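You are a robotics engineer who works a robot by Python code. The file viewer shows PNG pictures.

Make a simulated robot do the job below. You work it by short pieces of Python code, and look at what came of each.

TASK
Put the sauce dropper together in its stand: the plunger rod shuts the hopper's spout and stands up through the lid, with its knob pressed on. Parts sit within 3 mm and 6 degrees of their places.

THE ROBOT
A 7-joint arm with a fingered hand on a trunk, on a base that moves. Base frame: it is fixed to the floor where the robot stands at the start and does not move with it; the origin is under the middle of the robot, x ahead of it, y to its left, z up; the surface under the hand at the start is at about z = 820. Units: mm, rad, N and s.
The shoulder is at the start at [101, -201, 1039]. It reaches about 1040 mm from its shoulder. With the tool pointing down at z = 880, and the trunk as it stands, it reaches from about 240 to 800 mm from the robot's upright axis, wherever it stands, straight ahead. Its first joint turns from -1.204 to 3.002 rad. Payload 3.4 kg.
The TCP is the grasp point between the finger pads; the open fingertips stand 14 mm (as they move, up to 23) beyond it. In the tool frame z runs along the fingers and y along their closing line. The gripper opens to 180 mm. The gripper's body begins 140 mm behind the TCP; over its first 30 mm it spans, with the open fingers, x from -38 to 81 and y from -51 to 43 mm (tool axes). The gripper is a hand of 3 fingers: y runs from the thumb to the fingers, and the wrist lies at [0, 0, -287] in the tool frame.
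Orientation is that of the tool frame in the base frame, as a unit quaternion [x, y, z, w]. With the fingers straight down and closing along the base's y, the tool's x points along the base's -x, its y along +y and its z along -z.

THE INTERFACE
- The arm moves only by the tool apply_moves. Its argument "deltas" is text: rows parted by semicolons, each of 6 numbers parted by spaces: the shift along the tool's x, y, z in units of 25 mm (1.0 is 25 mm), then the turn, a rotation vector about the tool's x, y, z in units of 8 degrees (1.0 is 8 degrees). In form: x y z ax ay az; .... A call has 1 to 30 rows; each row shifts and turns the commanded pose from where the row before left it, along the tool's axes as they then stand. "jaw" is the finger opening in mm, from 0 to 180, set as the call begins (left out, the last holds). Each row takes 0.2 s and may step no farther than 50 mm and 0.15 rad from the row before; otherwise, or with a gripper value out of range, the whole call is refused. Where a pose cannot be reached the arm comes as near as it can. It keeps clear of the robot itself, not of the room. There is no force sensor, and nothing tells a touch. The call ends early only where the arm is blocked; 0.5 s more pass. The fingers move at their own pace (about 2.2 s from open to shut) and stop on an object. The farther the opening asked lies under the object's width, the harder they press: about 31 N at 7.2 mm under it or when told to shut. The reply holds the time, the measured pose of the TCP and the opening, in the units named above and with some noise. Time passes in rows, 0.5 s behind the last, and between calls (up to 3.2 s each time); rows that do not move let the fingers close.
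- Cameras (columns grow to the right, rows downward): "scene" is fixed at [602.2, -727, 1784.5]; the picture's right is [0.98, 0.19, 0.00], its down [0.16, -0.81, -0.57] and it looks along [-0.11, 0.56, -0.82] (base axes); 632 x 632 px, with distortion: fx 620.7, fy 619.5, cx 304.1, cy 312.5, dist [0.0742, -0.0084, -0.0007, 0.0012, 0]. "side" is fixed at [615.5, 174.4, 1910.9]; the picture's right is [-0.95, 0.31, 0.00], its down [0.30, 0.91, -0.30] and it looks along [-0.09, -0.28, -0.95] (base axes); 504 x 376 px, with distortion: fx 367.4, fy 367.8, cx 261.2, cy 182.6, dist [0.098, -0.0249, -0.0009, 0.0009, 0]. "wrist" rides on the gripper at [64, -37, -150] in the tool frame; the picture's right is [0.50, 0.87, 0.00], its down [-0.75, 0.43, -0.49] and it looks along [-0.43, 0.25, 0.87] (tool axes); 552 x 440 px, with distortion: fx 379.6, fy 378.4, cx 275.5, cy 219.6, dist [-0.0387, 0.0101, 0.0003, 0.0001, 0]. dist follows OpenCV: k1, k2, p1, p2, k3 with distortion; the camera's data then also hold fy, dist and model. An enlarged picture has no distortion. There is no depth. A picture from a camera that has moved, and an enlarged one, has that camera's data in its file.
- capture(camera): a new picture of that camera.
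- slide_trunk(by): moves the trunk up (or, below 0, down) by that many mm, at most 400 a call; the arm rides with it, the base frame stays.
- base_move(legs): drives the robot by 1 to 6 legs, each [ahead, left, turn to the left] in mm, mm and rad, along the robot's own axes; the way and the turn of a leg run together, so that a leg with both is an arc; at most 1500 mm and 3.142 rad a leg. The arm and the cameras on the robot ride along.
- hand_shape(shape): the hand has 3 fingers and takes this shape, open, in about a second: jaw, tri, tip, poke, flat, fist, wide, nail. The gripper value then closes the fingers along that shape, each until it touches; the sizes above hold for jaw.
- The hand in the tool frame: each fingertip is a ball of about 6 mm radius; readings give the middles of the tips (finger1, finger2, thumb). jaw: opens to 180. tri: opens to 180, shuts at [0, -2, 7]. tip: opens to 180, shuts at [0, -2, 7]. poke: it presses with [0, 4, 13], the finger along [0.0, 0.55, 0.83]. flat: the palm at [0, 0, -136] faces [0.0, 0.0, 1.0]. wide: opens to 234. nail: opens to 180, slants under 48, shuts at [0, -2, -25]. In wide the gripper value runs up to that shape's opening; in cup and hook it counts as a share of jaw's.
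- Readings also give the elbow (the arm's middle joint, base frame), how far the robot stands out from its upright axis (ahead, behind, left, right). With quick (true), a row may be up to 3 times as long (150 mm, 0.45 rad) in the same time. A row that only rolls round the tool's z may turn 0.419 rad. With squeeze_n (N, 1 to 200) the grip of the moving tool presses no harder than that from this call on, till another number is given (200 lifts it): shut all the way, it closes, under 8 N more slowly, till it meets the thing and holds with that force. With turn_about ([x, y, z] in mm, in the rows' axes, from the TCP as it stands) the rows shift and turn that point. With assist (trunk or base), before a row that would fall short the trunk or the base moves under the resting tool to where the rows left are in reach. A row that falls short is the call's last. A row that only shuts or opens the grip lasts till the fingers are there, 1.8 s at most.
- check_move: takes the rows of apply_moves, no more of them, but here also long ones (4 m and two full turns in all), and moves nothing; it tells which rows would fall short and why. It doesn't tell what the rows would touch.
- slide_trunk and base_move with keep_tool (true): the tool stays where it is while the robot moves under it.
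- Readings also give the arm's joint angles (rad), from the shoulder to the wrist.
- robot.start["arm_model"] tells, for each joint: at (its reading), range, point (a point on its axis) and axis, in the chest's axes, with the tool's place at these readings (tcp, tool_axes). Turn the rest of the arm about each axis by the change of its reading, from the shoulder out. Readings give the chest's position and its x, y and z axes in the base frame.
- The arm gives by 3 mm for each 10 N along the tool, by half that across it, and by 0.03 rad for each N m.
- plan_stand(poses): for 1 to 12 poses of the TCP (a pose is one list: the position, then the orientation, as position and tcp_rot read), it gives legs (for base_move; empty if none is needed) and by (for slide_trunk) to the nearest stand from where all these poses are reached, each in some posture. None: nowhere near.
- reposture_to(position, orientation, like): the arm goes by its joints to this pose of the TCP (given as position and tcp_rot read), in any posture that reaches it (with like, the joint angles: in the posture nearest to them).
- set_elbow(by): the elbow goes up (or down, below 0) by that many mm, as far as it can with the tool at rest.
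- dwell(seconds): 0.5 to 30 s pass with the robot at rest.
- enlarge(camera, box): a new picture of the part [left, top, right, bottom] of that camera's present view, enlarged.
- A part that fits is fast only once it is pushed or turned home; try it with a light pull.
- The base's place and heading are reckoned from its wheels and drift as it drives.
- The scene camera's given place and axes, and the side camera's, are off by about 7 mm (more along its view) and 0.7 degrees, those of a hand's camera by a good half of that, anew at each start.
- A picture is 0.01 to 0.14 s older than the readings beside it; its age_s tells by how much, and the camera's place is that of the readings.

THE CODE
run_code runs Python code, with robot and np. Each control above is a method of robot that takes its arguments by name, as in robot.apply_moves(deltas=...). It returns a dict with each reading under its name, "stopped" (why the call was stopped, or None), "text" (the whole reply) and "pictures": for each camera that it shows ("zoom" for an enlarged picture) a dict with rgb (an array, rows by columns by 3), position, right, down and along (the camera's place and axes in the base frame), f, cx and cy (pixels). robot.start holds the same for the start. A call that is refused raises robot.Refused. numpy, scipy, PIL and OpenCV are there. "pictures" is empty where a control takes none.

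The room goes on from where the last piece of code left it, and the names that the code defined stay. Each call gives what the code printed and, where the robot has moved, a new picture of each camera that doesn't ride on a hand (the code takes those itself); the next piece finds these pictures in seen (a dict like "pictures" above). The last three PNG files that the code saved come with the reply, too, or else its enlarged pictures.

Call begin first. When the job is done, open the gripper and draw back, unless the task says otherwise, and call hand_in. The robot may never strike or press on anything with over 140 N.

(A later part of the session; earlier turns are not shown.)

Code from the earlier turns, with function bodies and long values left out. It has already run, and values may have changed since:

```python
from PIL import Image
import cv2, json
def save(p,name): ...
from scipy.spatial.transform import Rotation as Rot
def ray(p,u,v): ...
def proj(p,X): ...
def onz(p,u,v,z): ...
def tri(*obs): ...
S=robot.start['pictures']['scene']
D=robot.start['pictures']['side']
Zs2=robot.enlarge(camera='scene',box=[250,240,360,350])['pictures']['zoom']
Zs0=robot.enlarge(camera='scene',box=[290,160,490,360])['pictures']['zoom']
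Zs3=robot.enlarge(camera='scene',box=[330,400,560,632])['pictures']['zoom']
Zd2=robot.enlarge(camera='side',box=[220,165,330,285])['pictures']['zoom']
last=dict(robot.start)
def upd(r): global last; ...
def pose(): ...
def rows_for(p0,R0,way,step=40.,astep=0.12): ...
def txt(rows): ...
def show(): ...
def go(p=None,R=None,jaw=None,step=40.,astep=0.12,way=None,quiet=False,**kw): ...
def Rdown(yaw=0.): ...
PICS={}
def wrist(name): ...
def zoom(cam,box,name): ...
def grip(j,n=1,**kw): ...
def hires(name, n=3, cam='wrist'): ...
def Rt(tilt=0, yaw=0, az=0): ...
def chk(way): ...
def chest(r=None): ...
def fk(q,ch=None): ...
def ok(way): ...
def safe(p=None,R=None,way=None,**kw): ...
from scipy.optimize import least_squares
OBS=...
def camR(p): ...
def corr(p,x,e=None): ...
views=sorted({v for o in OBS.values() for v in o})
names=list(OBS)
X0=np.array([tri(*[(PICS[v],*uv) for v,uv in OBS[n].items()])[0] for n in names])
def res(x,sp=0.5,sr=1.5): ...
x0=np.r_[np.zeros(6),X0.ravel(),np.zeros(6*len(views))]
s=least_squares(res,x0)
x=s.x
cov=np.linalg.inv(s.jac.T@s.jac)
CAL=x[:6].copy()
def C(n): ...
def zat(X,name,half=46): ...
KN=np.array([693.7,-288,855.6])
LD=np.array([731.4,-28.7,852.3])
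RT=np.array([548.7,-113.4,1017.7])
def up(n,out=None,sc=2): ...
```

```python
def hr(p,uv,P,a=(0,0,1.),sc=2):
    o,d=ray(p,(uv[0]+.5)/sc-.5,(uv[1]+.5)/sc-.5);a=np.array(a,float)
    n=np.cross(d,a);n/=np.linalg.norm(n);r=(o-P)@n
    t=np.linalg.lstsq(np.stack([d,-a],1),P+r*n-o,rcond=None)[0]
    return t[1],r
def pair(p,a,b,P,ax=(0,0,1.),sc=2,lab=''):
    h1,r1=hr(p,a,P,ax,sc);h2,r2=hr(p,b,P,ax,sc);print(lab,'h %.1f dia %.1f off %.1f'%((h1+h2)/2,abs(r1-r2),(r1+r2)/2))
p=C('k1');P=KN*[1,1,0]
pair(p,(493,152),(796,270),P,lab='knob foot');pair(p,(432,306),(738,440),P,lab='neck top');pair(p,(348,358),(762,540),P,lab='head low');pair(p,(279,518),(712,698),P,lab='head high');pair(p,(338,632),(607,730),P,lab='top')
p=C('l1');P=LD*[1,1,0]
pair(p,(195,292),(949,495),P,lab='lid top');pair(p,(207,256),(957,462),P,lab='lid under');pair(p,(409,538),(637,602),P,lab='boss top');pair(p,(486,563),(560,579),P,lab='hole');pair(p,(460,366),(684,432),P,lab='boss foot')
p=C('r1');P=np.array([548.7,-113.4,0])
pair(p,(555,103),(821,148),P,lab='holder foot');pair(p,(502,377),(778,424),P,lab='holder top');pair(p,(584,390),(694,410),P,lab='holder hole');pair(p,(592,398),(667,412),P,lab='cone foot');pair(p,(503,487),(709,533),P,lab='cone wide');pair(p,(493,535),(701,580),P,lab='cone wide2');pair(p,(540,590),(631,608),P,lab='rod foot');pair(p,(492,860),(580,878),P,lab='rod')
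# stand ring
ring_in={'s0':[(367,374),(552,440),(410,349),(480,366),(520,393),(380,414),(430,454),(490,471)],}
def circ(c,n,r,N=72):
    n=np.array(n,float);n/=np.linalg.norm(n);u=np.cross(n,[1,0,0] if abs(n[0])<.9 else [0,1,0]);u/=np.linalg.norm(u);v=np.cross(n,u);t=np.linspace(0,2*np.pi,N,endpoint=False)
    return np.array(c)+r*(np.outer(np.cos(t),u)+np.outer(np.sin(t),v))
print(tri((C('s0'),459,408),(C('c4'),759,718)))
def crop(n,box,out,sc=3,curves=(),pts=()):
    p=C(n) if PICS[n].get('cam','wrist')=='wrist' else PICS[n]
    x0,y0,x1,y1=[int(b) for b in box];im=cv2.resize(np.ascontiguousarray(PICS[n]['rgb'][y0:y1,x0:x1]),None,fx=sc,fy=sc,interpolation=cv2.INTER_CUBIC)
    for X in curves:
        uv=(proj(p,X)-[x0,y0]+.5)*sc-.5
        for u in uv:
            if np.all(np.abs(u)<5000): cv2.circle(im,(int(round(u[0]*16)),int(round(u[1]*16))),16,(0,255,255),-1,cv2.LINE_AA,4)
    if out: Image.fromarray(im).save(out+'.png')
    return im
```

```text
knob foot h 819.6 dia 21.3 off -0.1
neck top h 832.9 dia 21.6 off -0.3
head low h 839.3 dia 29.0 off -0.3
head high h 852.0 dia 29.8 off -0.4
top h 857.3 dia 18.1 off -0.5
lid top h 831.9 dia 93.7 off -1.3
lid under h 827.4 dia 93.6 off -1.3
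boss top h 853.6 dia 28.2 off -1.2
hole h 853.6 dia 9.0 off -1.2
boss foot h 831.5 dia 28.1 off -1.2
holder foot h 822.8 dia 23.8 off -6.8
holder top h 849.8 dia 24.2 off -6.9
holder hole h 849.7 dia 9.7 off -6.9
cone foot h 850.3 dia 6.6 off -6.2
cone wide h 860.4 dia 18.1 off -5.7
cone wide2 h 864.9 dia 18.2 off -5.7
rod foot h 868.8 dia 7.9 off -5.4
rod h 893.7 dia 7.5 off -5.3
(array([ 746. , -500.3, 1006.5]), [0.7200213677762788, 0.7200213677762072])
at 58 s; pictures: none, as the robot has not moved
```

```python
from scipy.ndimage import map_coordinates, gaussian_filter
CALS={'scene':np.zeros(6),'side':np.zeros(6)}
def C(n):
    p=PICS[n] if isinstance(n,str) else n
    if np.allclose(p['position'],S['position'],atol=.5): return corr(p,CALS['scene'])
    if np.allclose(p['position'],D['position'],atol=.5): return corr(p,CALS['side'])
    return corr(p,CAL)
def crop(n,box,out,sc=3,curves=(),pts=()):
    p=C(n)
    if box is None: box=[0,0,p['rgb'].shape[1],p['rgb'].shape[0]]
    x0,y0,x1,y1=[max(0,int(b)) for b in box];im=cv2.resize(np.ascontiguousarray(p['rgb'][y0:y1,x0:x1]),None,fx=sc,fy=sc,interpolation=cv2.INTER_CUBIC)
    for X in curves:
        uv=(proj(p,X)-[x0,y0]+.5)*sc-.5
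        for u in uv:
            if np.all(np.abs(u)<5000): cv2.circle(im,(int(round(u[0]*16)),int(round(u[1]*16))),16,(0,255,255),-1,cv2.LINE_AA,4)
    if out: Image.fromarray(im).save(out+'.png')
    return im
def edges(p,X,X2,w=5,sig=0.8,thr=2.):
    # X points on a curve, X2 nearby points along it; returns edge pixels, normals, strength
    im=gaussian_filter(np.asarray(p['rgb']).astype(float),(sig,sig,0));uv=proj(p,X);t=proj(p,X2)-uv;t/=np.linalg.norm(t,axis=1)[:,None];n=np.stack([-t[:,1],t[:,0]],1)
    s=np.arange(-w-1,w+1.01,0.25);out=[];H,W=im.shape[:2]
    P=uv[:,None,:]+s[None,:,None]*n[:,None,:]
    v=np.stack([map_coordinates(im[...,c],[P[...,1],P[...,0]],order=1,mode='nearest') for c in range(3)],-1)
    g=np.linalg.norm(v[:,4:]-v[:,:-4],axis=-1);ss=s[2:-2];g=gaussian_filter(g,(0,1.5))
    k=np.argmax(g*np.exp(-.5*(ss/(1.2*w))**2),1);st=g[np.arange(len(k)),k]
    good=(st>thr)&(k>0)&(k<len(ss)-1)&(uv[:,0]>2)&(uv[:,1]>2)&(uv[:,0]<W-3)&(uv[:,1]<H-3)
    return uv+ss[k][:,None]*n,n,good
def fitcurves(model,x,ps,ws=(6,4,2.5,2),prior=None,thr=2.,verbose=True):
    # model(x,p)->(X,X2) ; edge based fit over pictures ps
    x=np.array(x,float)
    for w in ws:
        E=[edges(p,*model(x,p),w=w,thr=thr) for p in ps]
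        def f(y):
            r=[((proj(p,model(y,p)[0])-e[0])*e[1]).sum(1)[e[2]] for p,e in zip(ps,E)]
            return np.concatenate(r+([prior(y)] if prior else []))
        s=least_squares(f,x,loss='cauchy',f_scale=0.6);x=s.x
    r=f(x)
    if verbose: print('fit',np.round(x,2).tolist(),'med',round(float(np.median(np.abs(r))),2),'n',len(r))
    return x
def cc(c,n,r,N=72):
    X=circ(c,n,r,N);n=np.array(n,float)/np.linalg.norm(n);return X,X+0.01*np.cross(n,X-c)
def cat(L): return np.concatenate([a for a,b in L]),np.concatenate([b for a,b in L])
def ringm(x,p): return cat([cc(x[:3],[0,0,1],x[3]),cc(x[:3],[0,0,1],x[4])])
ST=fitcurves(ringm,[746,-500,1006.5,46,55],[C('s0'),C('c4')])
RK=tri((C('c1'),770,683),(C('c2'),268,654))[0];print(RK)
RK=fitcurves(ringm,list(RK)+[45,55],[C('c1'),C('c2'),C('c5')])
a=crop('s0',[330,290,600,500],None,2,[ringm(ST,0)[0]]);b=crop('c4',[620,600,890,810],None,2,[ringm(ST,0)[0]]);c=crop('c1',[630,570,900,780],None,2,[ringm(RK,0)[0]]);d=crop('c2',[140,540,410,750],None,2,[ringm(RK,0)[0]])
Image.fromarray(np.vstack([np.hstack([a,b]),np.hstack([c,d])])).save('o.png')
```

```text
fit [745.06, -498.04, 1007.83, 45.9, 53.38] med 0.73 n 211
[515.1 104.2 929.1]
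fit [517.23, 101.38, 929.23, 45.01, 53.28] med 1.08 n 269
at 58 s; pictures: o.png
```

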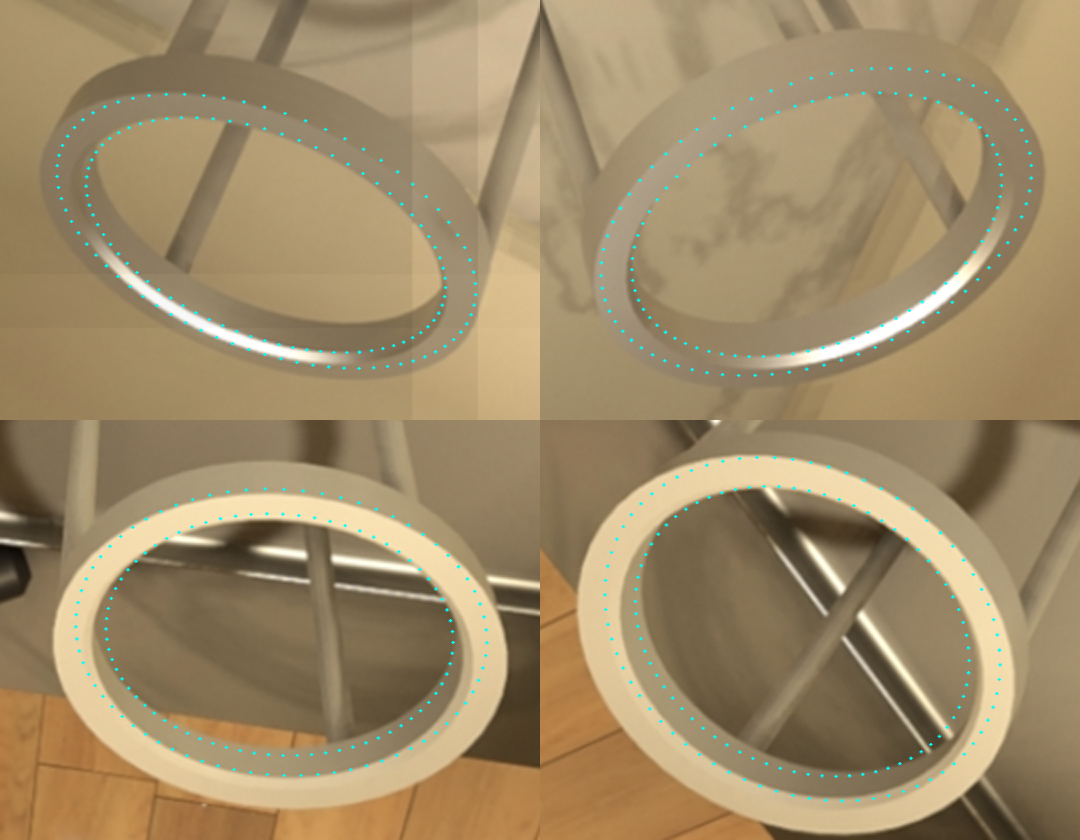

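```python
def arc(c,r,p,side,N=48,n=(0,0,1.),half=85):
    c=np.array(c,float);n=np.array(n,float);n=n/np.linalg.norm(n);u=p['position']-c;u=u-n*(u@n);u/=np.linalg.norm(u)
    if side=='far':u=-u
    v=np.cross(n,u);t=np.radians(np.linspace(-half,half,N))
    X=c+r*(np.outer(np.cos(t),u)+np.outer(np.sin(t),v));return X,X+0.01*np.cross(n,X-c)
def ringm(x,p):
    c=np.array(x[:3]);b=c-[0,0,x[5]]
    return cat([arc(c,x[4],p,'far',half=95),arc(b,x[4],p,'near',half=70),arc(b,x[3],p,'far',half=65),arc(c-[0,0,x[6]],x[3],p,'near',half=60)])
pr=lambda y:np.array([(y[6]-1.5)/1.])
ST=fitcurves(ringm,[746,-500,1006.5,47,58,12,1],[C('s0'),C('c4')],ws=(8,5,3,2),prior=pr)
RK=fitcurves(ringm,[517,99,934,47,58,12,1],[C('c1'),C('c2'),C('c5')],ws=(8,5,3,2),prior=pr)
a=crop('s0',[330,290,600,500],None,2,[ringm(ST,C('s0'))[0]]);b=crop('c4',[620,600,890,810],None,2,[ringm(ST,C('c4'))[0]]);c=crop('c1',[630,570,900,780],None,2,[ringm(RK,C('c1'))[0]]);d=crop('c2',[140,540,410,750],None,2,[ringm(RK,C('c2'))[0]])
Image.fromarray(np.vstack([np.hstack([a,b]),np.hstack([c,d])])).save('o.png')
```

```text
fit [745.62, -498.39, 1009.58, 46.3, 55.75, 12.07, 1.51] med 0.46 n 375
fit [515.14, 103.2, 932.95, 47.72, 58.73, 11.94, 3.07] med 0.32 n 398
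at 58 s; pictures: o.png
```

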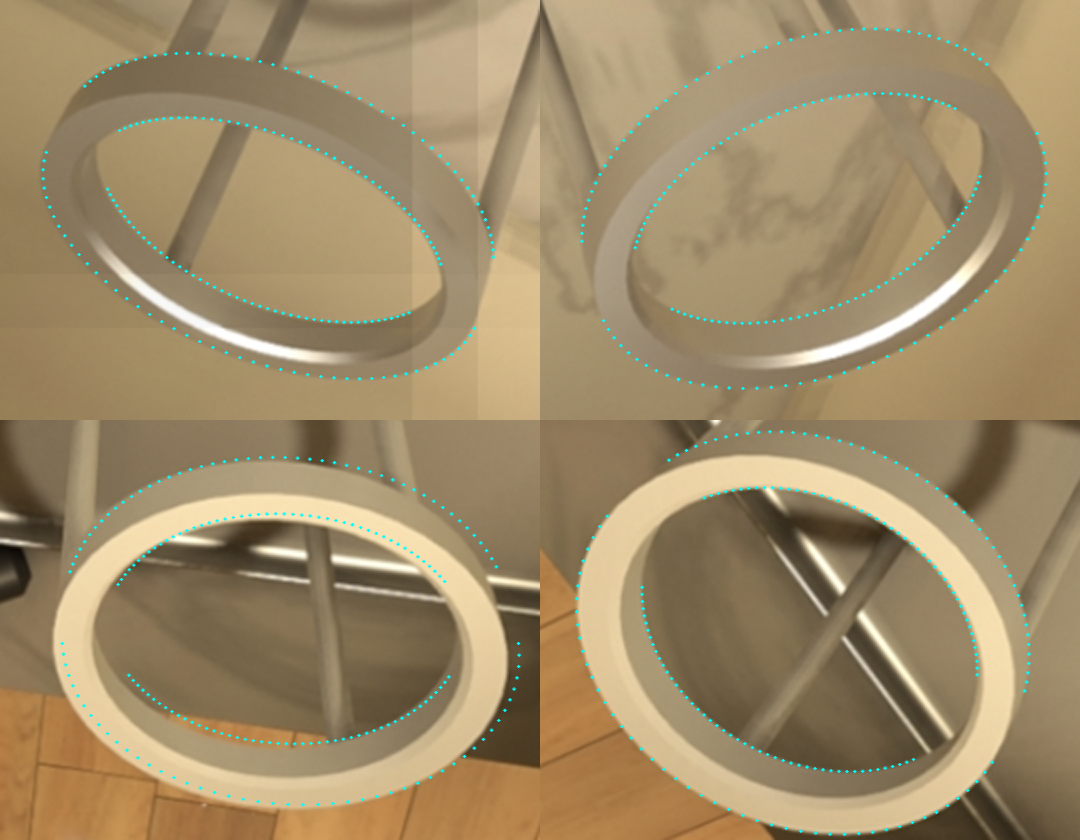

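```python
DS=np.array([407.8,-28.5,838.1])
for n in ['Zs0','Zs1','Zs2','Zs3','Zd0','Zd1','Zd2']: PICS[n]=globals()[n]
pts={'scene':[(Zs2,(541,131),RT),(Zs2,(141,213),DS),(Zs0,(487,435),LD+[0,0,.7]),(Zs3,(228,59),KN+[0,0,1]),(Zs0,(171,132.5),np.array([516,101,934.]))],
'side':[(Zd2,(177,37),RT),(Zd2,(349,134),DS),(Zd2,(18,236),LD+[0,0,.7]),(D,(190,156),KN+[0,0,1]),(Zd2,(287,280),np.array([516,101,934.]))]}
for cam in pts:
    def f(x): return np.concatenate([(proj(corr(p,x),X)[0]-uv)*np.linalg.norm(X-p['position'])/p['f'] for p,uv,X in pts[cam]]+[x[:3]/[5,5,9],x[3:]/8])
    s=least_squares(f,np.zeros(6));CALS[cam]=s.x;print(cam,s.x,s.fun[:10])
crop('Zs3',None,'o.png',1,[ringm(ST,C('Zs3'))[0]])
a=crop('c1',[360,500,680,780],None,2);b=crop('s2',[720,350,1080,660],None,2)[:560]
c=crop('c5',[700,760,1060,1040],None,2);d=crop('c6',[760,670,1080,950],None,2)
Image.fromarray(np.vstack([np.hstack([a,b]),np.hstack([d,c])])).save('o2.png')
print('tip',tri((C('Zs1'),521,546),(C('Zd1'),77,73),(C('l1'),352,334)))
print('hend',tri((C('Zs1'),58,307),(C('Zd1'),399,114)))
```

```text
scene [  0.2   4.2 -14.7  -3.3   0.4   2.9] [ 0.7  0.5  0.3 -0.2  1.2  0.7 -0.6 -0.1 -1.6 -0.8]
side [  1.3   5.6 -16.    4.9   1.1  -0.5] [-1.9 -0.7 -3.  -1.9  0.5 -2.2  0.9  0.   3.5  4.8]
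tip (array([761.1, 107.4, 825.1]), [2.238084818551947, 2.380236670279038, 1.3013623541917796])
hend (array([588. , 189. , 823.4]), [1.5282940571755956, 1.528294057175594])
at 58 s; pictures: o.png.png, o2.png
```

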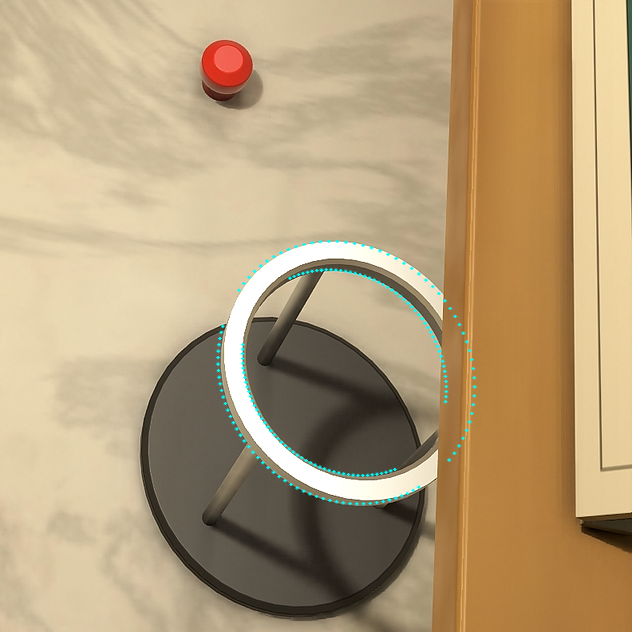

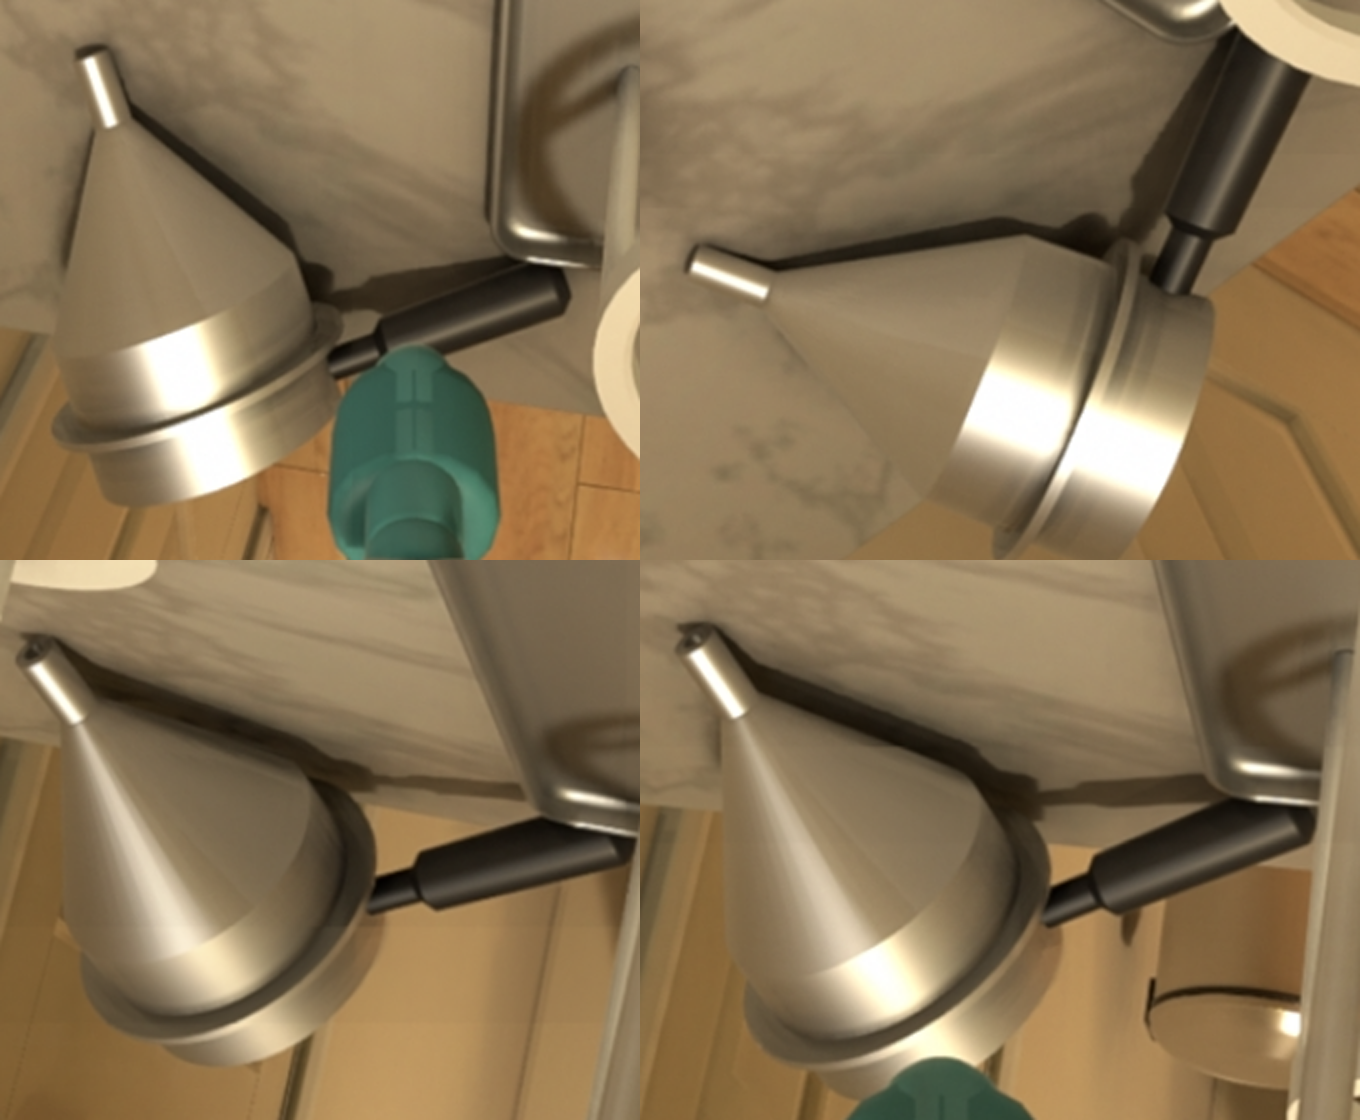

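```python
def rev_edges(P,a,prof,cam,N=60,M=8,circles=None):
    # prof: list of (h,r); returns circle points and silhouette line points with tangents
    a=np.array(a,float);a=a/np.linalg.norm(a);w=cam-P;wz=w@a;u=w-wz*a;wr=np.linalg.norm(u);u/=wr;v=np.cross(a,u);L=[]
    t=np.linspace(0,2*np.pi,N,endpoint=False)
    for i,(h,r) in enumerate(prof):
        if r<=0 or (circles is not None and i not in circles): continue
        tt=t if r>15 else t[::3]
        X=P+h*a+r*(np.outer(np.cos(tt),u)+np.outer(np.sin(tt),v));L.append((X,X+0.01*np.cross(a,X-P-h*a)))
    for (h1,r1),(h2,r2) in zip(prof[:-1],prof[1:]):
        if abs(h2-h1)<6: continue
        k=(r2-r1)/(h2-h1);c=np.clip((r1+k*(wz-h1))/wr,-1,1)
        for sg in (1,-1):
            e=c*u+sg*np.sqrt(1-c*c)*v;s=np.linspace(.1,.9,M)[:,None]
            X=P+(h1+s*(h2-h1))*a+(r1+s*(r2-r1))*e;L.append((X,X+0.1*(a+k*e)))
    return cat(L)
def rev_inside(X,P,a,prof,m=0.3):
    d=X-P;h=d@a;r=np.linalg.norm(d-h[...,None]*a,axis=-1);hs=np.array([q[0] for q in prof],float)+np.arange(len(prof))*1e-4
    return (h>hs[0]+m)&(h<hs[-1]-m)&(r<np.interp(h,hs,[q[1] for q in prof])-m)
def visible(X,cam,solids):
    d=cam-X;d/=np.linalg.norm(d,axis=1)[:,None];Q=X[:,None]+d[:,None]*np.r_[np.arange(1,20,1.),np.arange(20,160,2.)][None,:,None]
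    v=np.ones(len(X),bool)
    for s in solids: v&=~rev_inside(Q,*s).any(1)
    return v
def fitsolids(mk,x,ps,ws=(8,5,3,2),prior=None,thr=2.,mask=None,shift=0,verbose=True,N=60):
    # mk(x)-> list of (P,a,prof); shift>0 lets every picture shift by a few px
    x=np.array(x,float);n=len(x);y=np.r_[x,np.zeros(2*len(ps))]
    def mod(y,p): return cat([rev_edges(*s,p['position'],N=N) for s in mk(y[:n])])
    def sh(y,i): q=dict(ps[i]);q['cx']=q['cx']+y[n+2*i];q['cy']=q['cy']+y[n+2*i+1];return q
    for w in ws:
        E=[]
        for i,p in enumerate(ps):
            X,X2=mod(y,p);e=edges(sh(y,i),X,X2,w=w,thr=thr);g=e[2]&visible(X,p['position'],mk(y[:n]))
            if mask: g&=mask(p,e[0])
            E.append((e[0],e[1],g))
        def f(z):
            r=[((proj(sh(z,i),mod(z,p)[0])-e[0])*e[1]).sum(1)[e[2]] for i,(p,e) in enumerate(zip(ps,E))]
            sc=np.repeat([max(shift,1e-3)*p['f']/np.linalg.norm(p['position']-mk(z[:n])[0][0]) for p in ps],2)
            return np.concatenate(r+[z[n:]/sc*2]+([prior(z[:n])] if prior else []))
        s=least_squares(f,y,loss='soft_l1',f_scale=0.5);y=s.x
    r=f(y)
    if verbose: print('fit',np.round(y[:n],2).tolist(),'shifts',y[n:],'med',round(float(np.median(np.abs(r))),2),'n',len(r))
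    return y[:n]
def vispts(sol,p,N=90):
    X=cat([rev_edges(*s,p['position'],N=N,M=14) for s in sol])[0];return X[visible(X,p['position'],sol)]
def hopper(T,a,h,d):
    rs,Ls,h1,R,h2,tf,Rf,H,hh,rn,n1,rg,g1=d
    return [(T,a,[(0,rs),(Ls,rs),(h1,R),(h2,R),(h2,Rf),(h2+tf,Rf),(h2+tf,R),(H,R)]),(T+hh*a,h,[(R,rn),(n1,rn),(n1+3,rg),(g1-4,rg),(g1,rg-4)])]
def frame(az,el,ro):
    az,el,ro=np.radians([az,el,ro]);a=np.array([np.cos(az)*np.cos(el),np.sin(az)*np.cos(el),np.sin(el)]);l=np.array([-np.sin(az),np.cos(az),0]);u=np.cross(a,l)
    return a,l*np.cos(ro)+u*np.sin(ro)
def mkh(x):
    a,h=frame(*x[3:6]);return hopper(x[:3],a,h,x[6:])
top=tri((C('Zd1'),224,260),(C('Zs1'),412,165))
print(top, top[0]-[761,107,825])
x=[761,107,825.5,105,22,-22,6,24,88,45,112,3,53,140,127,6.5,66,11,145]
def ov(sol,items,out):
    ims=[crop(n,b,None,s,[vispts(sol,C(n))]) for n,b,s in items];H=max(i.shape[0] for i in ims)
    ims=[np.pad(i,((0,H-i.shape[0]),(0,0),(0,0))) for i in ims];Image.fromarray(np.hstack(ims)).save(out+'.png')
IT=[('Zs1',None,1),('Zd1',None,1),('s2',[720,350,1080,660],2)]
ov(mkh(np.array(x,float)),IT,'o')
```

```text
(array([705. , 231.4, 876.2]), [1.2743011104187838, 1.274301110418867]) [-56.  124.4  51.2]
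at 58 s; pictures: o.png
```

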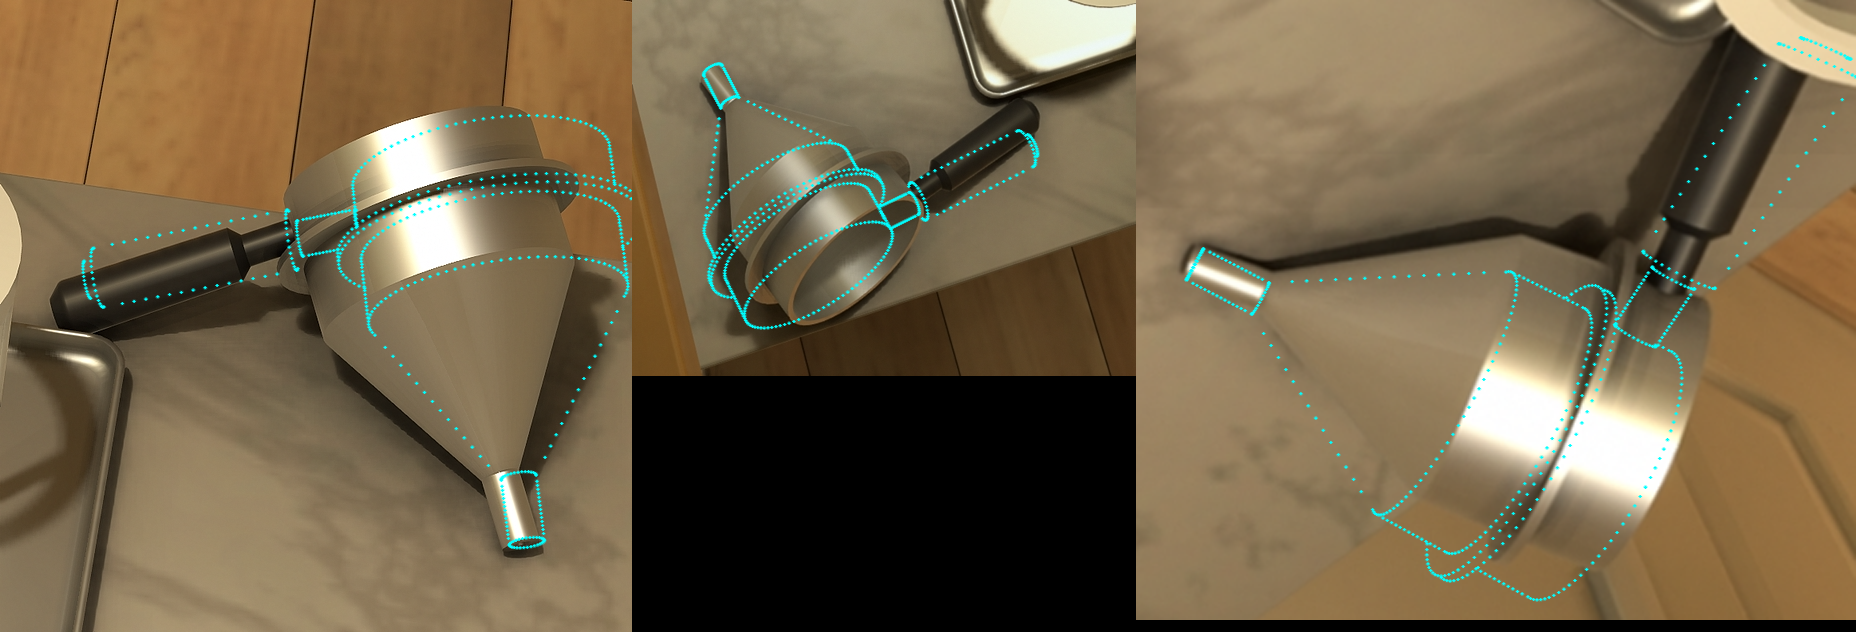

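```python
x=[761,107,825.5,114,21,-22,6,24,90,45,116,3,53,145,132,6.5,66,11,142]
def nofinger(p,uv):
    im=np.asarray(p['rgb']).astype(int);g=(im[...,1]>im[...,0]+8)
    g=cv2.dilate(g.astype(np.uint8),np.ones((9,9),np.uint8))>0
    u=np.clip(uv[:,0].round().astype(int),0,g.shape[1]-1);v=np.clip(uv[:,1].round().astype(int),0,g.shape[0]-1);return ~g[v,u]
HX=fitsolids(mkh,x,[C(n) for n in ['Zs1','Zd1','s2','c1','c5','c6']],ws=(12,8,6,4,3,2),mask=nofinger,shift=2)
ov(mkh(HX),IT,'o')
ov(mkh(HX),[('c1',[360,500,680,780],2),('c5',[700,760,1060,1040],2),('c6',[760,670,1080,950],2)],'o2')
```

```text
Traceback (most recent call last):
  File "code24", line 7, in <module>
    HX=fitsolids(mkh,x,[C(n) for n in ['Zs1','Zd1','s2','c1','c5','c6']],ws=(12,8,6,4,3,2),mask=nofinger,shift=2)
  File "code23", line 40, in fitsolids
    s=least_squares(f,y,loss='soft_l1',f_scale=0.5);y=s.x
  File "code23", line 37, in f
    r=[((proj(sh(z,i),mod(z,p)[0])-e[0])*e[1]).sum(1)[e[2]] for i,(p,e) in enumerate(zip(ps,E))]
         ~~~~~~~~~~~~~~~~~~~~~~~~~^~~~~
ValueError: operands could not be broadcast together with shapes (612,2) (596,2)
at 58 s; pictures: none, as the robot has not moved
```

```python
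def rev_edges(P,a,prof,cam,N=60,M=8,ref=None):
    ref=ref or prof
    a=np.array(a,float);a=a/np.linalg.norm(a);w=cam-P;wz=w@a;u=w-wz*a;wr=np.linalg.norm(u);u/=wr;v=np.cross(a,u);L=[]
    t=np.linspace(0,2*np.pi,N,endpoint=False)
    for (h,r),(h0,r0) in zip(prof,ref):
        if r0<=0: continue
        tt=t if r0>12 else t[::3]
        X=P+h*a+r*(np.outer(np.cos(tt),u)+np.outer(np.sin(tt),v));L.append((X,X+0.01*np.cross(a,X-P-h*a)))
    for i in range(len(prof)-1):
        (h1,r1),(h2,r2)=prof[i],prof[i+1]
        if abs(ref[i+1][0]-ref[i][0])<6: continue
        k=(r2-r1)/(h2-h1);c=np.clip((r1+k*(wz-h1))/wr,-1,1)
        for sg in (1,-1):
            e=c*u+sg*np.sqrt(1-c*c)*v;s=np.linspace(.1,.9,M)[:,None]
            X=P+(h1+s*(h2-h1))*a+(r1+s*(r2-r1))*e;L.append((X,X+0.1*(a+k*e)))
    return cat(L)
def fitsolids(mk,x,ps,ws=(8,5,3,2),prior=None,thr=2.,mask=None,shift=0,verbose=True,N=60,M=8,others=()):
    x=np.array(x,float);n=len(x);y=np.r_[x,np.zeros(2*len(ps))];ref=mk(x)
    def mod(y,p): return cat([rev_edges(*s,p['position'],N=N,M=M,ref=r[2]) for s,r in zip(mk(y[:n]),ref)])
    def sh(y,i): q=dict(ps[i]);q['cx']=q['cx']+y[n+2*i];q['cy']=q['cy']+y[n+2*i+1];return q
    sc=np.repeat([max(shift,1e-3)*p['f']/np.linalg.norm(p['position']-ref[0][0]) for p in ps],2)
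    for w in ws:
        E=[]
        for i,p in enumerate(ps):
            X,X2=mod(y,p);e=edges(sh(y,i),X,X2,w=w,thr=thr);g=e[2]&visible(X,p['position'],list(mk(y[:n]))+list(others))
            if mask: g&=mask(p,e[0])
            E.append((e[0],e[1],g))
        def f(z):
            r=[((proj(sh(z,i),mod(z,p)[0])-e[0])*e[1]).sum(1)[e[2]] for i,(p,e) in enumerate(zip(ps,E))]
            return np.concatenate(r+[z[n:]/sc*2]+([prior(z[:n])] if prior else []))
        s=least_squares(f,y,loss='cauchy',f_scale=max(0.5,w/4),max_nfev=30);y=s.x
    r=f(y)
    if verbose: print('fit',np.round(y[:n],2).tolist(),'shifts',y[n:],'med',round(float(np.median(np.abs(r))),2),'n',len(r))
    return y[:n]
x0=np.array(x,float)
HX=fitsolids(mkh,x,[C(n) for n in ['Zs1','Zd1','s2','c1','c5','c6']],ws=(10,8,6,4,3,2),mask=nofinger,shift=2,prior=lambda y:(y-x0)[6:]/np.array([1,3,3,2,3,.5,2,3,3,1,3,1,3]))
ov(mkh(HX),IT,'o')
ov(mkh(HX),[('c1',[360,500,680,780],2),('c5',[700,760,1060,1040],2),('c6',[760,670,1080,950],2)],'o2')
```

```text
fit [762.7, 110.22, 822.87, 115.63, 23.13, -23.55, 6.47, 25.48, 92.42, 45.28, 118.5, 0.0, 54.36, 145.82, 133.68, 5.73, 63.29, 9.97, 135.71] shifts [-10.    4.1  -1.6   0.9  -3.7  -2.   -0.   -1.6  -1.5   4.4   1.1   3.7] med 0.31 n 2256
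at 58 s; pictures: o.png, o2.png
```

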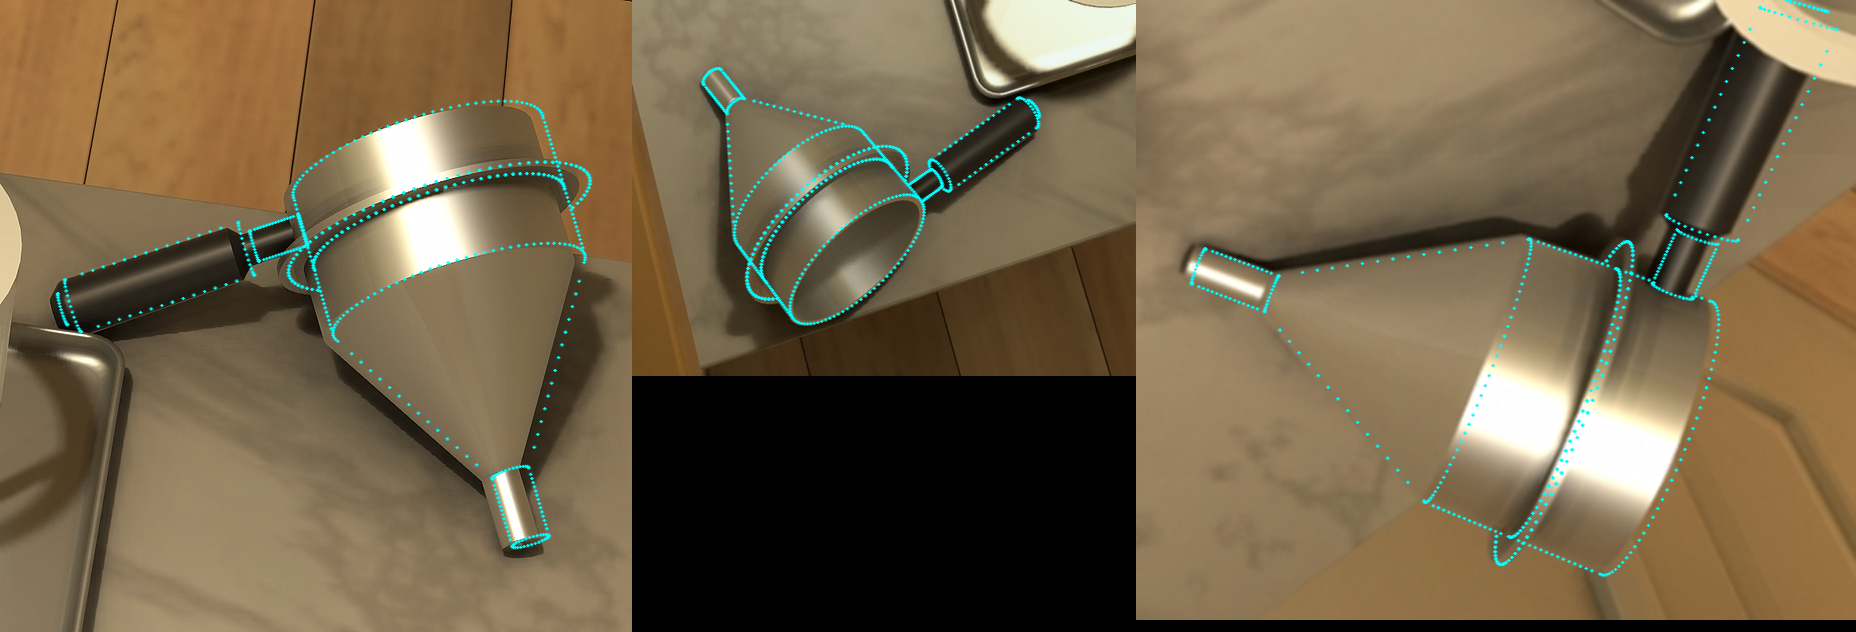

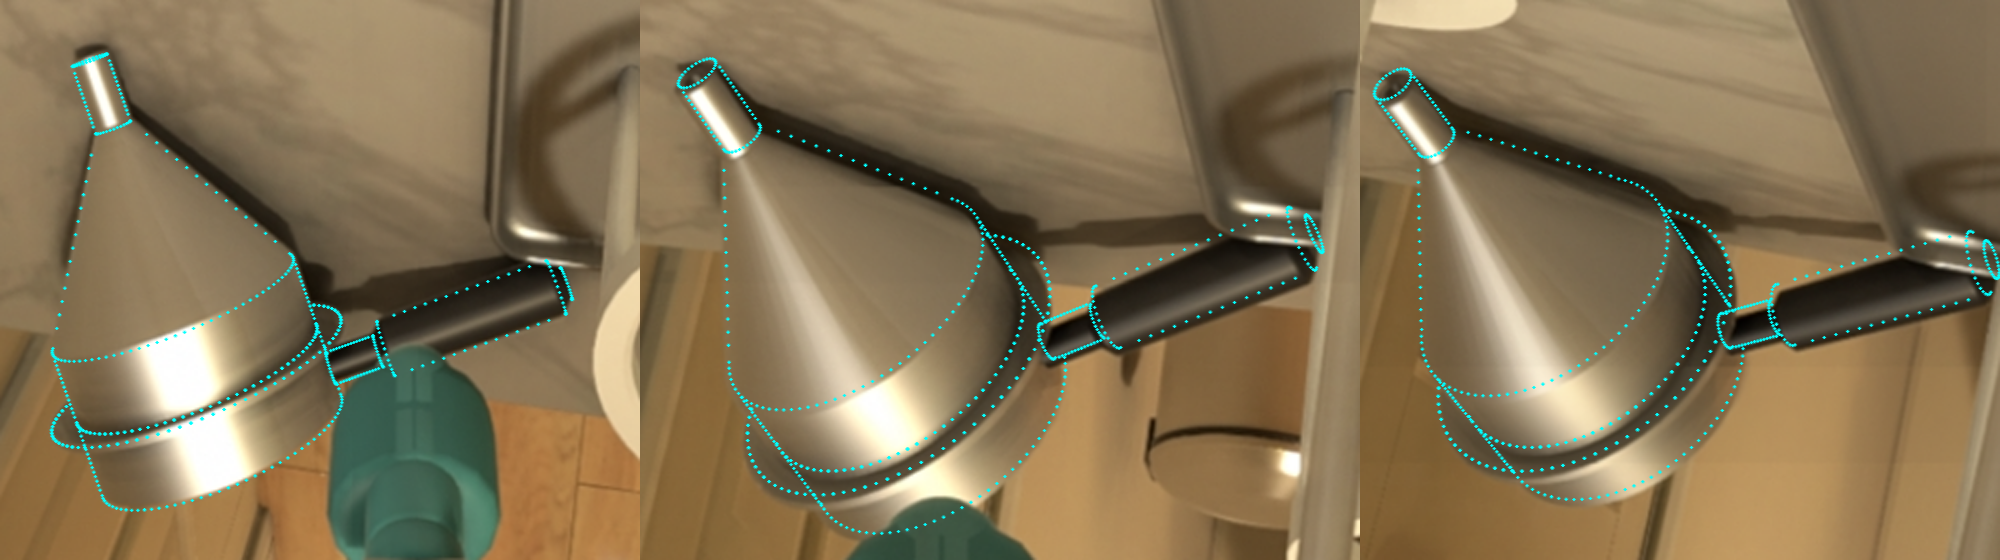

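```python
def Rax(z,x=None,y=None):
    z=np.array(z,float);z/=np.linalg.norm(z)
    if x is not None: x=np.array(x,float);x=x-z*(x@z);x/=np.linalg.norm(x);y=np.cross(z,x)
    else: y=np.array(y,float);y=y-z*(y@z);y/=np.linalg.norm(y);x=np.cross(y,z)
    return Rot.from_matrix(np.stack([x,y,z],1))
P=np.array([600,-400,1150.]);v=S['position']-P;v/=np.linalg.norm(v)
z=np.array([1,0.3,0]);z=z-v*(z@v)
Ra=Rax(z,x=v);Rb=Rax(z,x=-v)
Rm=Rt(45,50,40)
print(ok([([560,-380,1100],Rm),(P,Ra)]),ok([([560,-380,1100],Rm),(P,Rb)]))
print(np.degrees((Rm.inv()*Ra).as_rotvec()),np.degrees((Rm.inv()*Rb).as_rotvec()))
```

```text
True True
[  67.    22.9 -120.2] [ 18.9 -55.2  42.4]
at 58 s; pictures: scene, side
```

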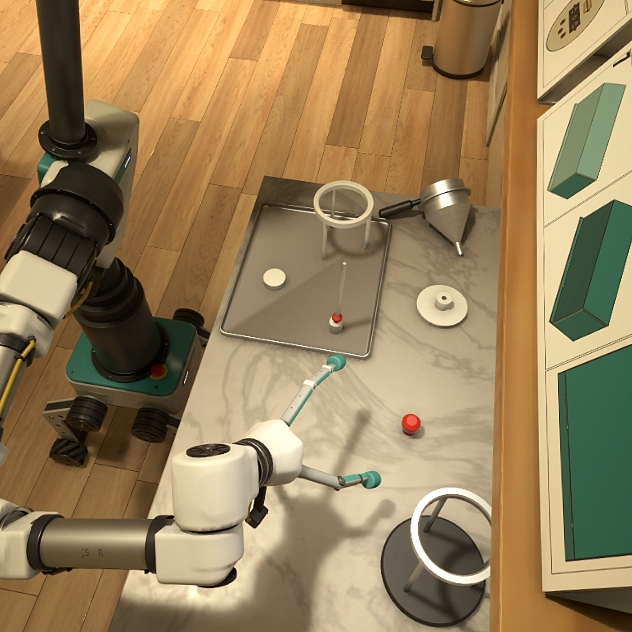

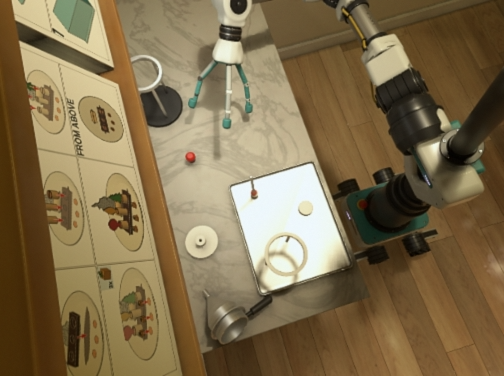

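```python
safe(way=[([560,-380,1100],Rm),(P,Rb)],jaw=28)
grip(28,2)
def T2B(X):
    p,R=pose();return p+R.apply(np.array(X,float))
c=proj(C(S),T2B([0,0,-40]))[0];print(c)
zoom('scene',[c[0]-80,c[1]-80,c[0]+80,c[1]+80],'f1')
G=[T2B([[0,y,z] for y in range(-70,31,10) for z in range(-100,21,10)])]
ft=np.array(last['fingertips']);G.append(circ(T2B(ft[2]),pose()[1].apply([1,0,0]),6,24))
crop('f1',None,'o',2,G)
```

```text
t 62.2 pos [ 599.  -399.6 1148.6] z [0.966, 0.225, 0.124] y [-0.257, 0.859, 0.443] open 29.2 q [-0.166, 1.108, 1.025, 2.162, -1.665, 0.539, 2.025] elbow [54.3, -557.8, 900.7] stopped None
28 -> 29.2 [[18.0, 10.2, 7.2], [-18.0, 9.5, 7.1], [-0.3, -19.3, 6.3]] None
[321.2 390.8]
at 63 s; pictures: scene, side, f1.png, o.png
```

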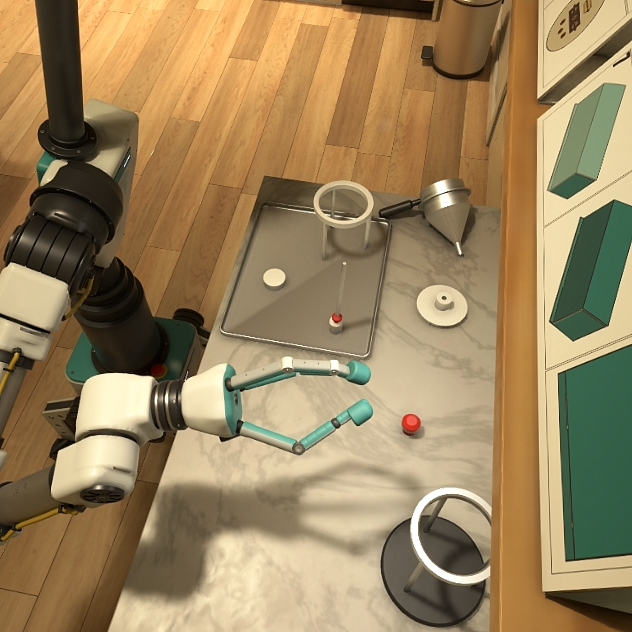

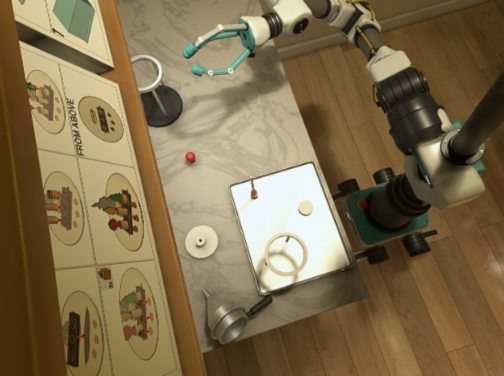

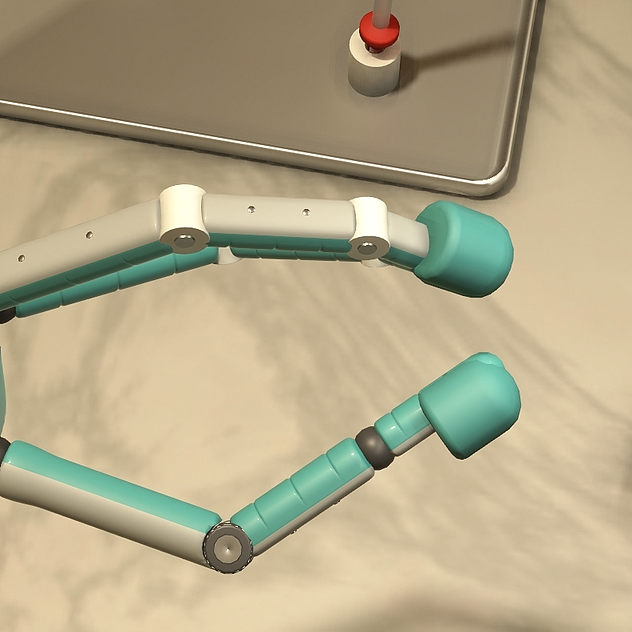

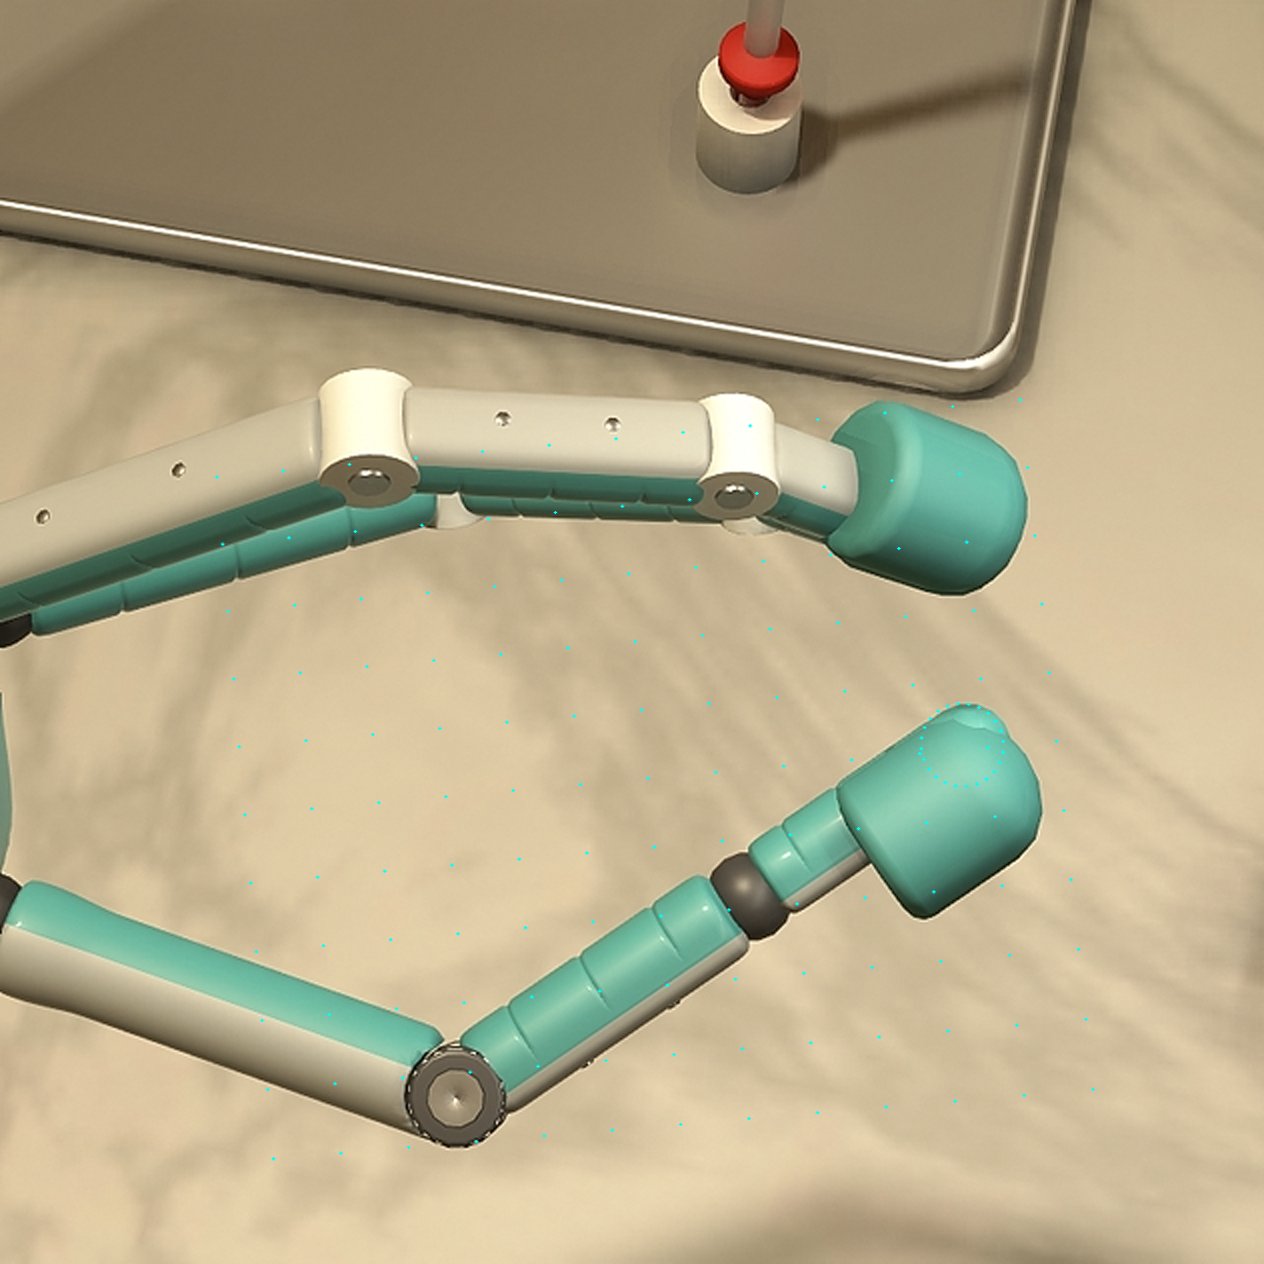

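```python
safe([560,-320,1130],Rt(20,20,10),jaw=110)
r=upd(robot.base_move(legs=[[0,460,0]]));show();print(r['robot x, y, heading'],r['fingertips'])
hires('g0',2)
```

```text
t 66.0 pos [ 560.4 -319.6 1131.6] z [0.335, 0.061, -0.94] y [-0.33, 0.942, -0.057] open 109.8 q [-0.237, 2.089, 1.164, 1.564, -1.185, 1.768, 1.721] elbow [217.8, -521.0, 1218.9] stopped None
t 69.6 pos [ 558.5  132.3 1129.1] z [0.335, 0.06, -0.94] y [-0.324, 0.944, -0.056] open 109.8 q [-0.237, 2.084, 1.162, 1.562, -1.189, 1.77, 1.712] elbow [213.3, -62.4, 1218.2] stopped None
[0.8, 460.8, -0.006] [[52.6, 31.2, 8.9], [-52.6, 31.0, 6.4], [-1.0, -61.3, 7.8]]
at 70 s; pictures: scene, side, g0.png
```

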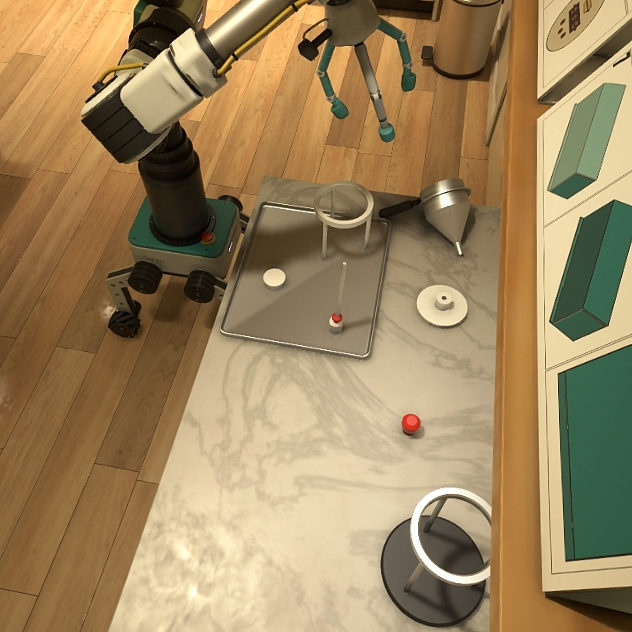

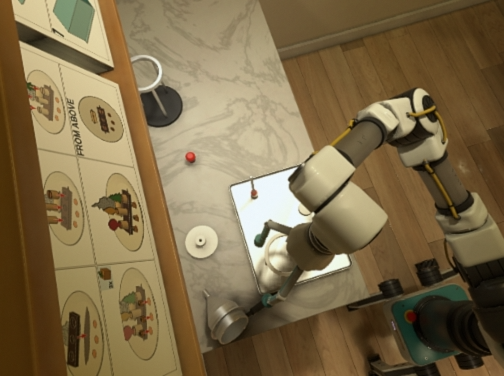

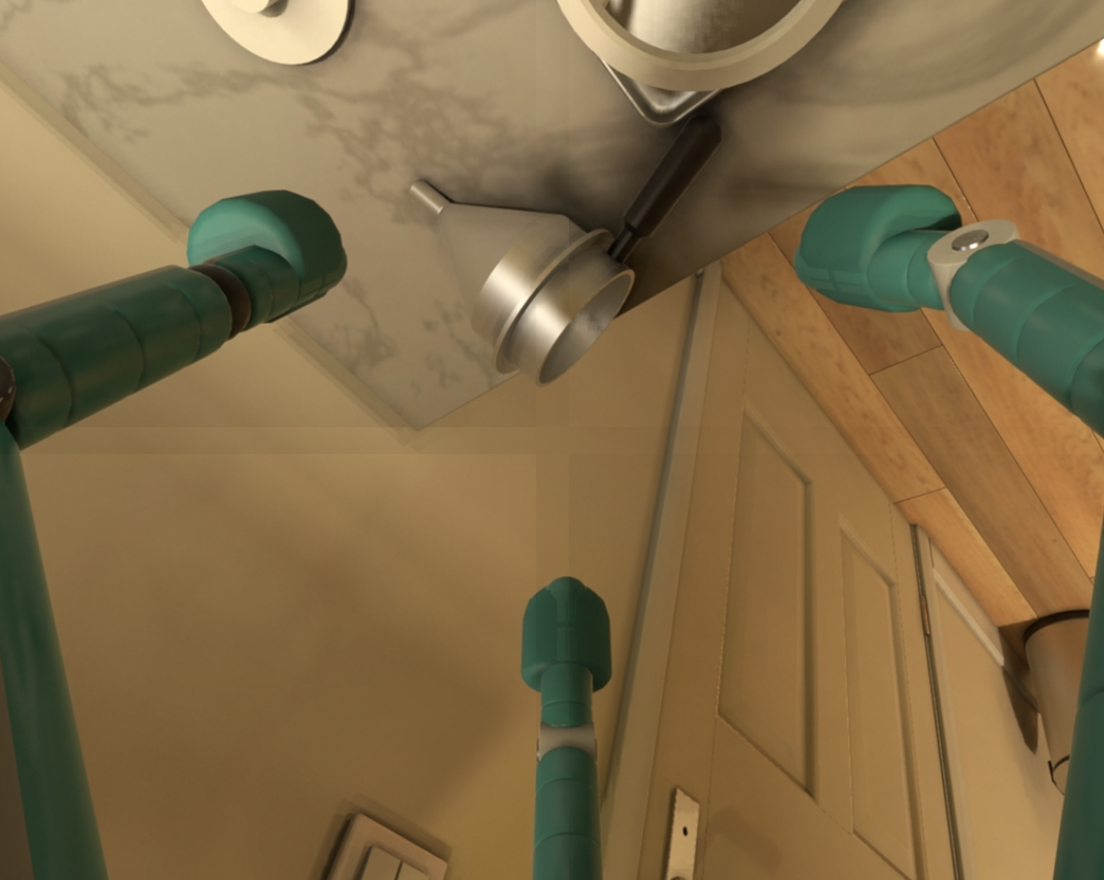

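```python
a,h=frame(*HX[3:6]);print(a,h)
G0=HX[:3]+133.5*a+97*h;print(G0)
bp=np.cross(h,a);ph=np.radians(62);t0=-np.cos(ph)*a+np.sin(ph)*bp
Rg=Rax(t0,x=h)
safe([640,215,1010],Rt(8,18,0),jaw=150)
hires('g1',3)
```

```text
[-0.4  0.8  0.4] [-0.9 -0.3 -0.4]
[622.8 196.2 839.7]
t 72.0 pos [ 640.8  220.4 1009.7] z [0.142, -0.006, -0.99] y [-0.304, 0.952, -0.049] open 150.5 q [-0.506, 2.367, 1.061, 1.445, -1.136, 1.602, 1.81] elbow [319.1, 7.8, 1236.9] stopped None
at 72 s; pictures: scene, side, g1.png
```

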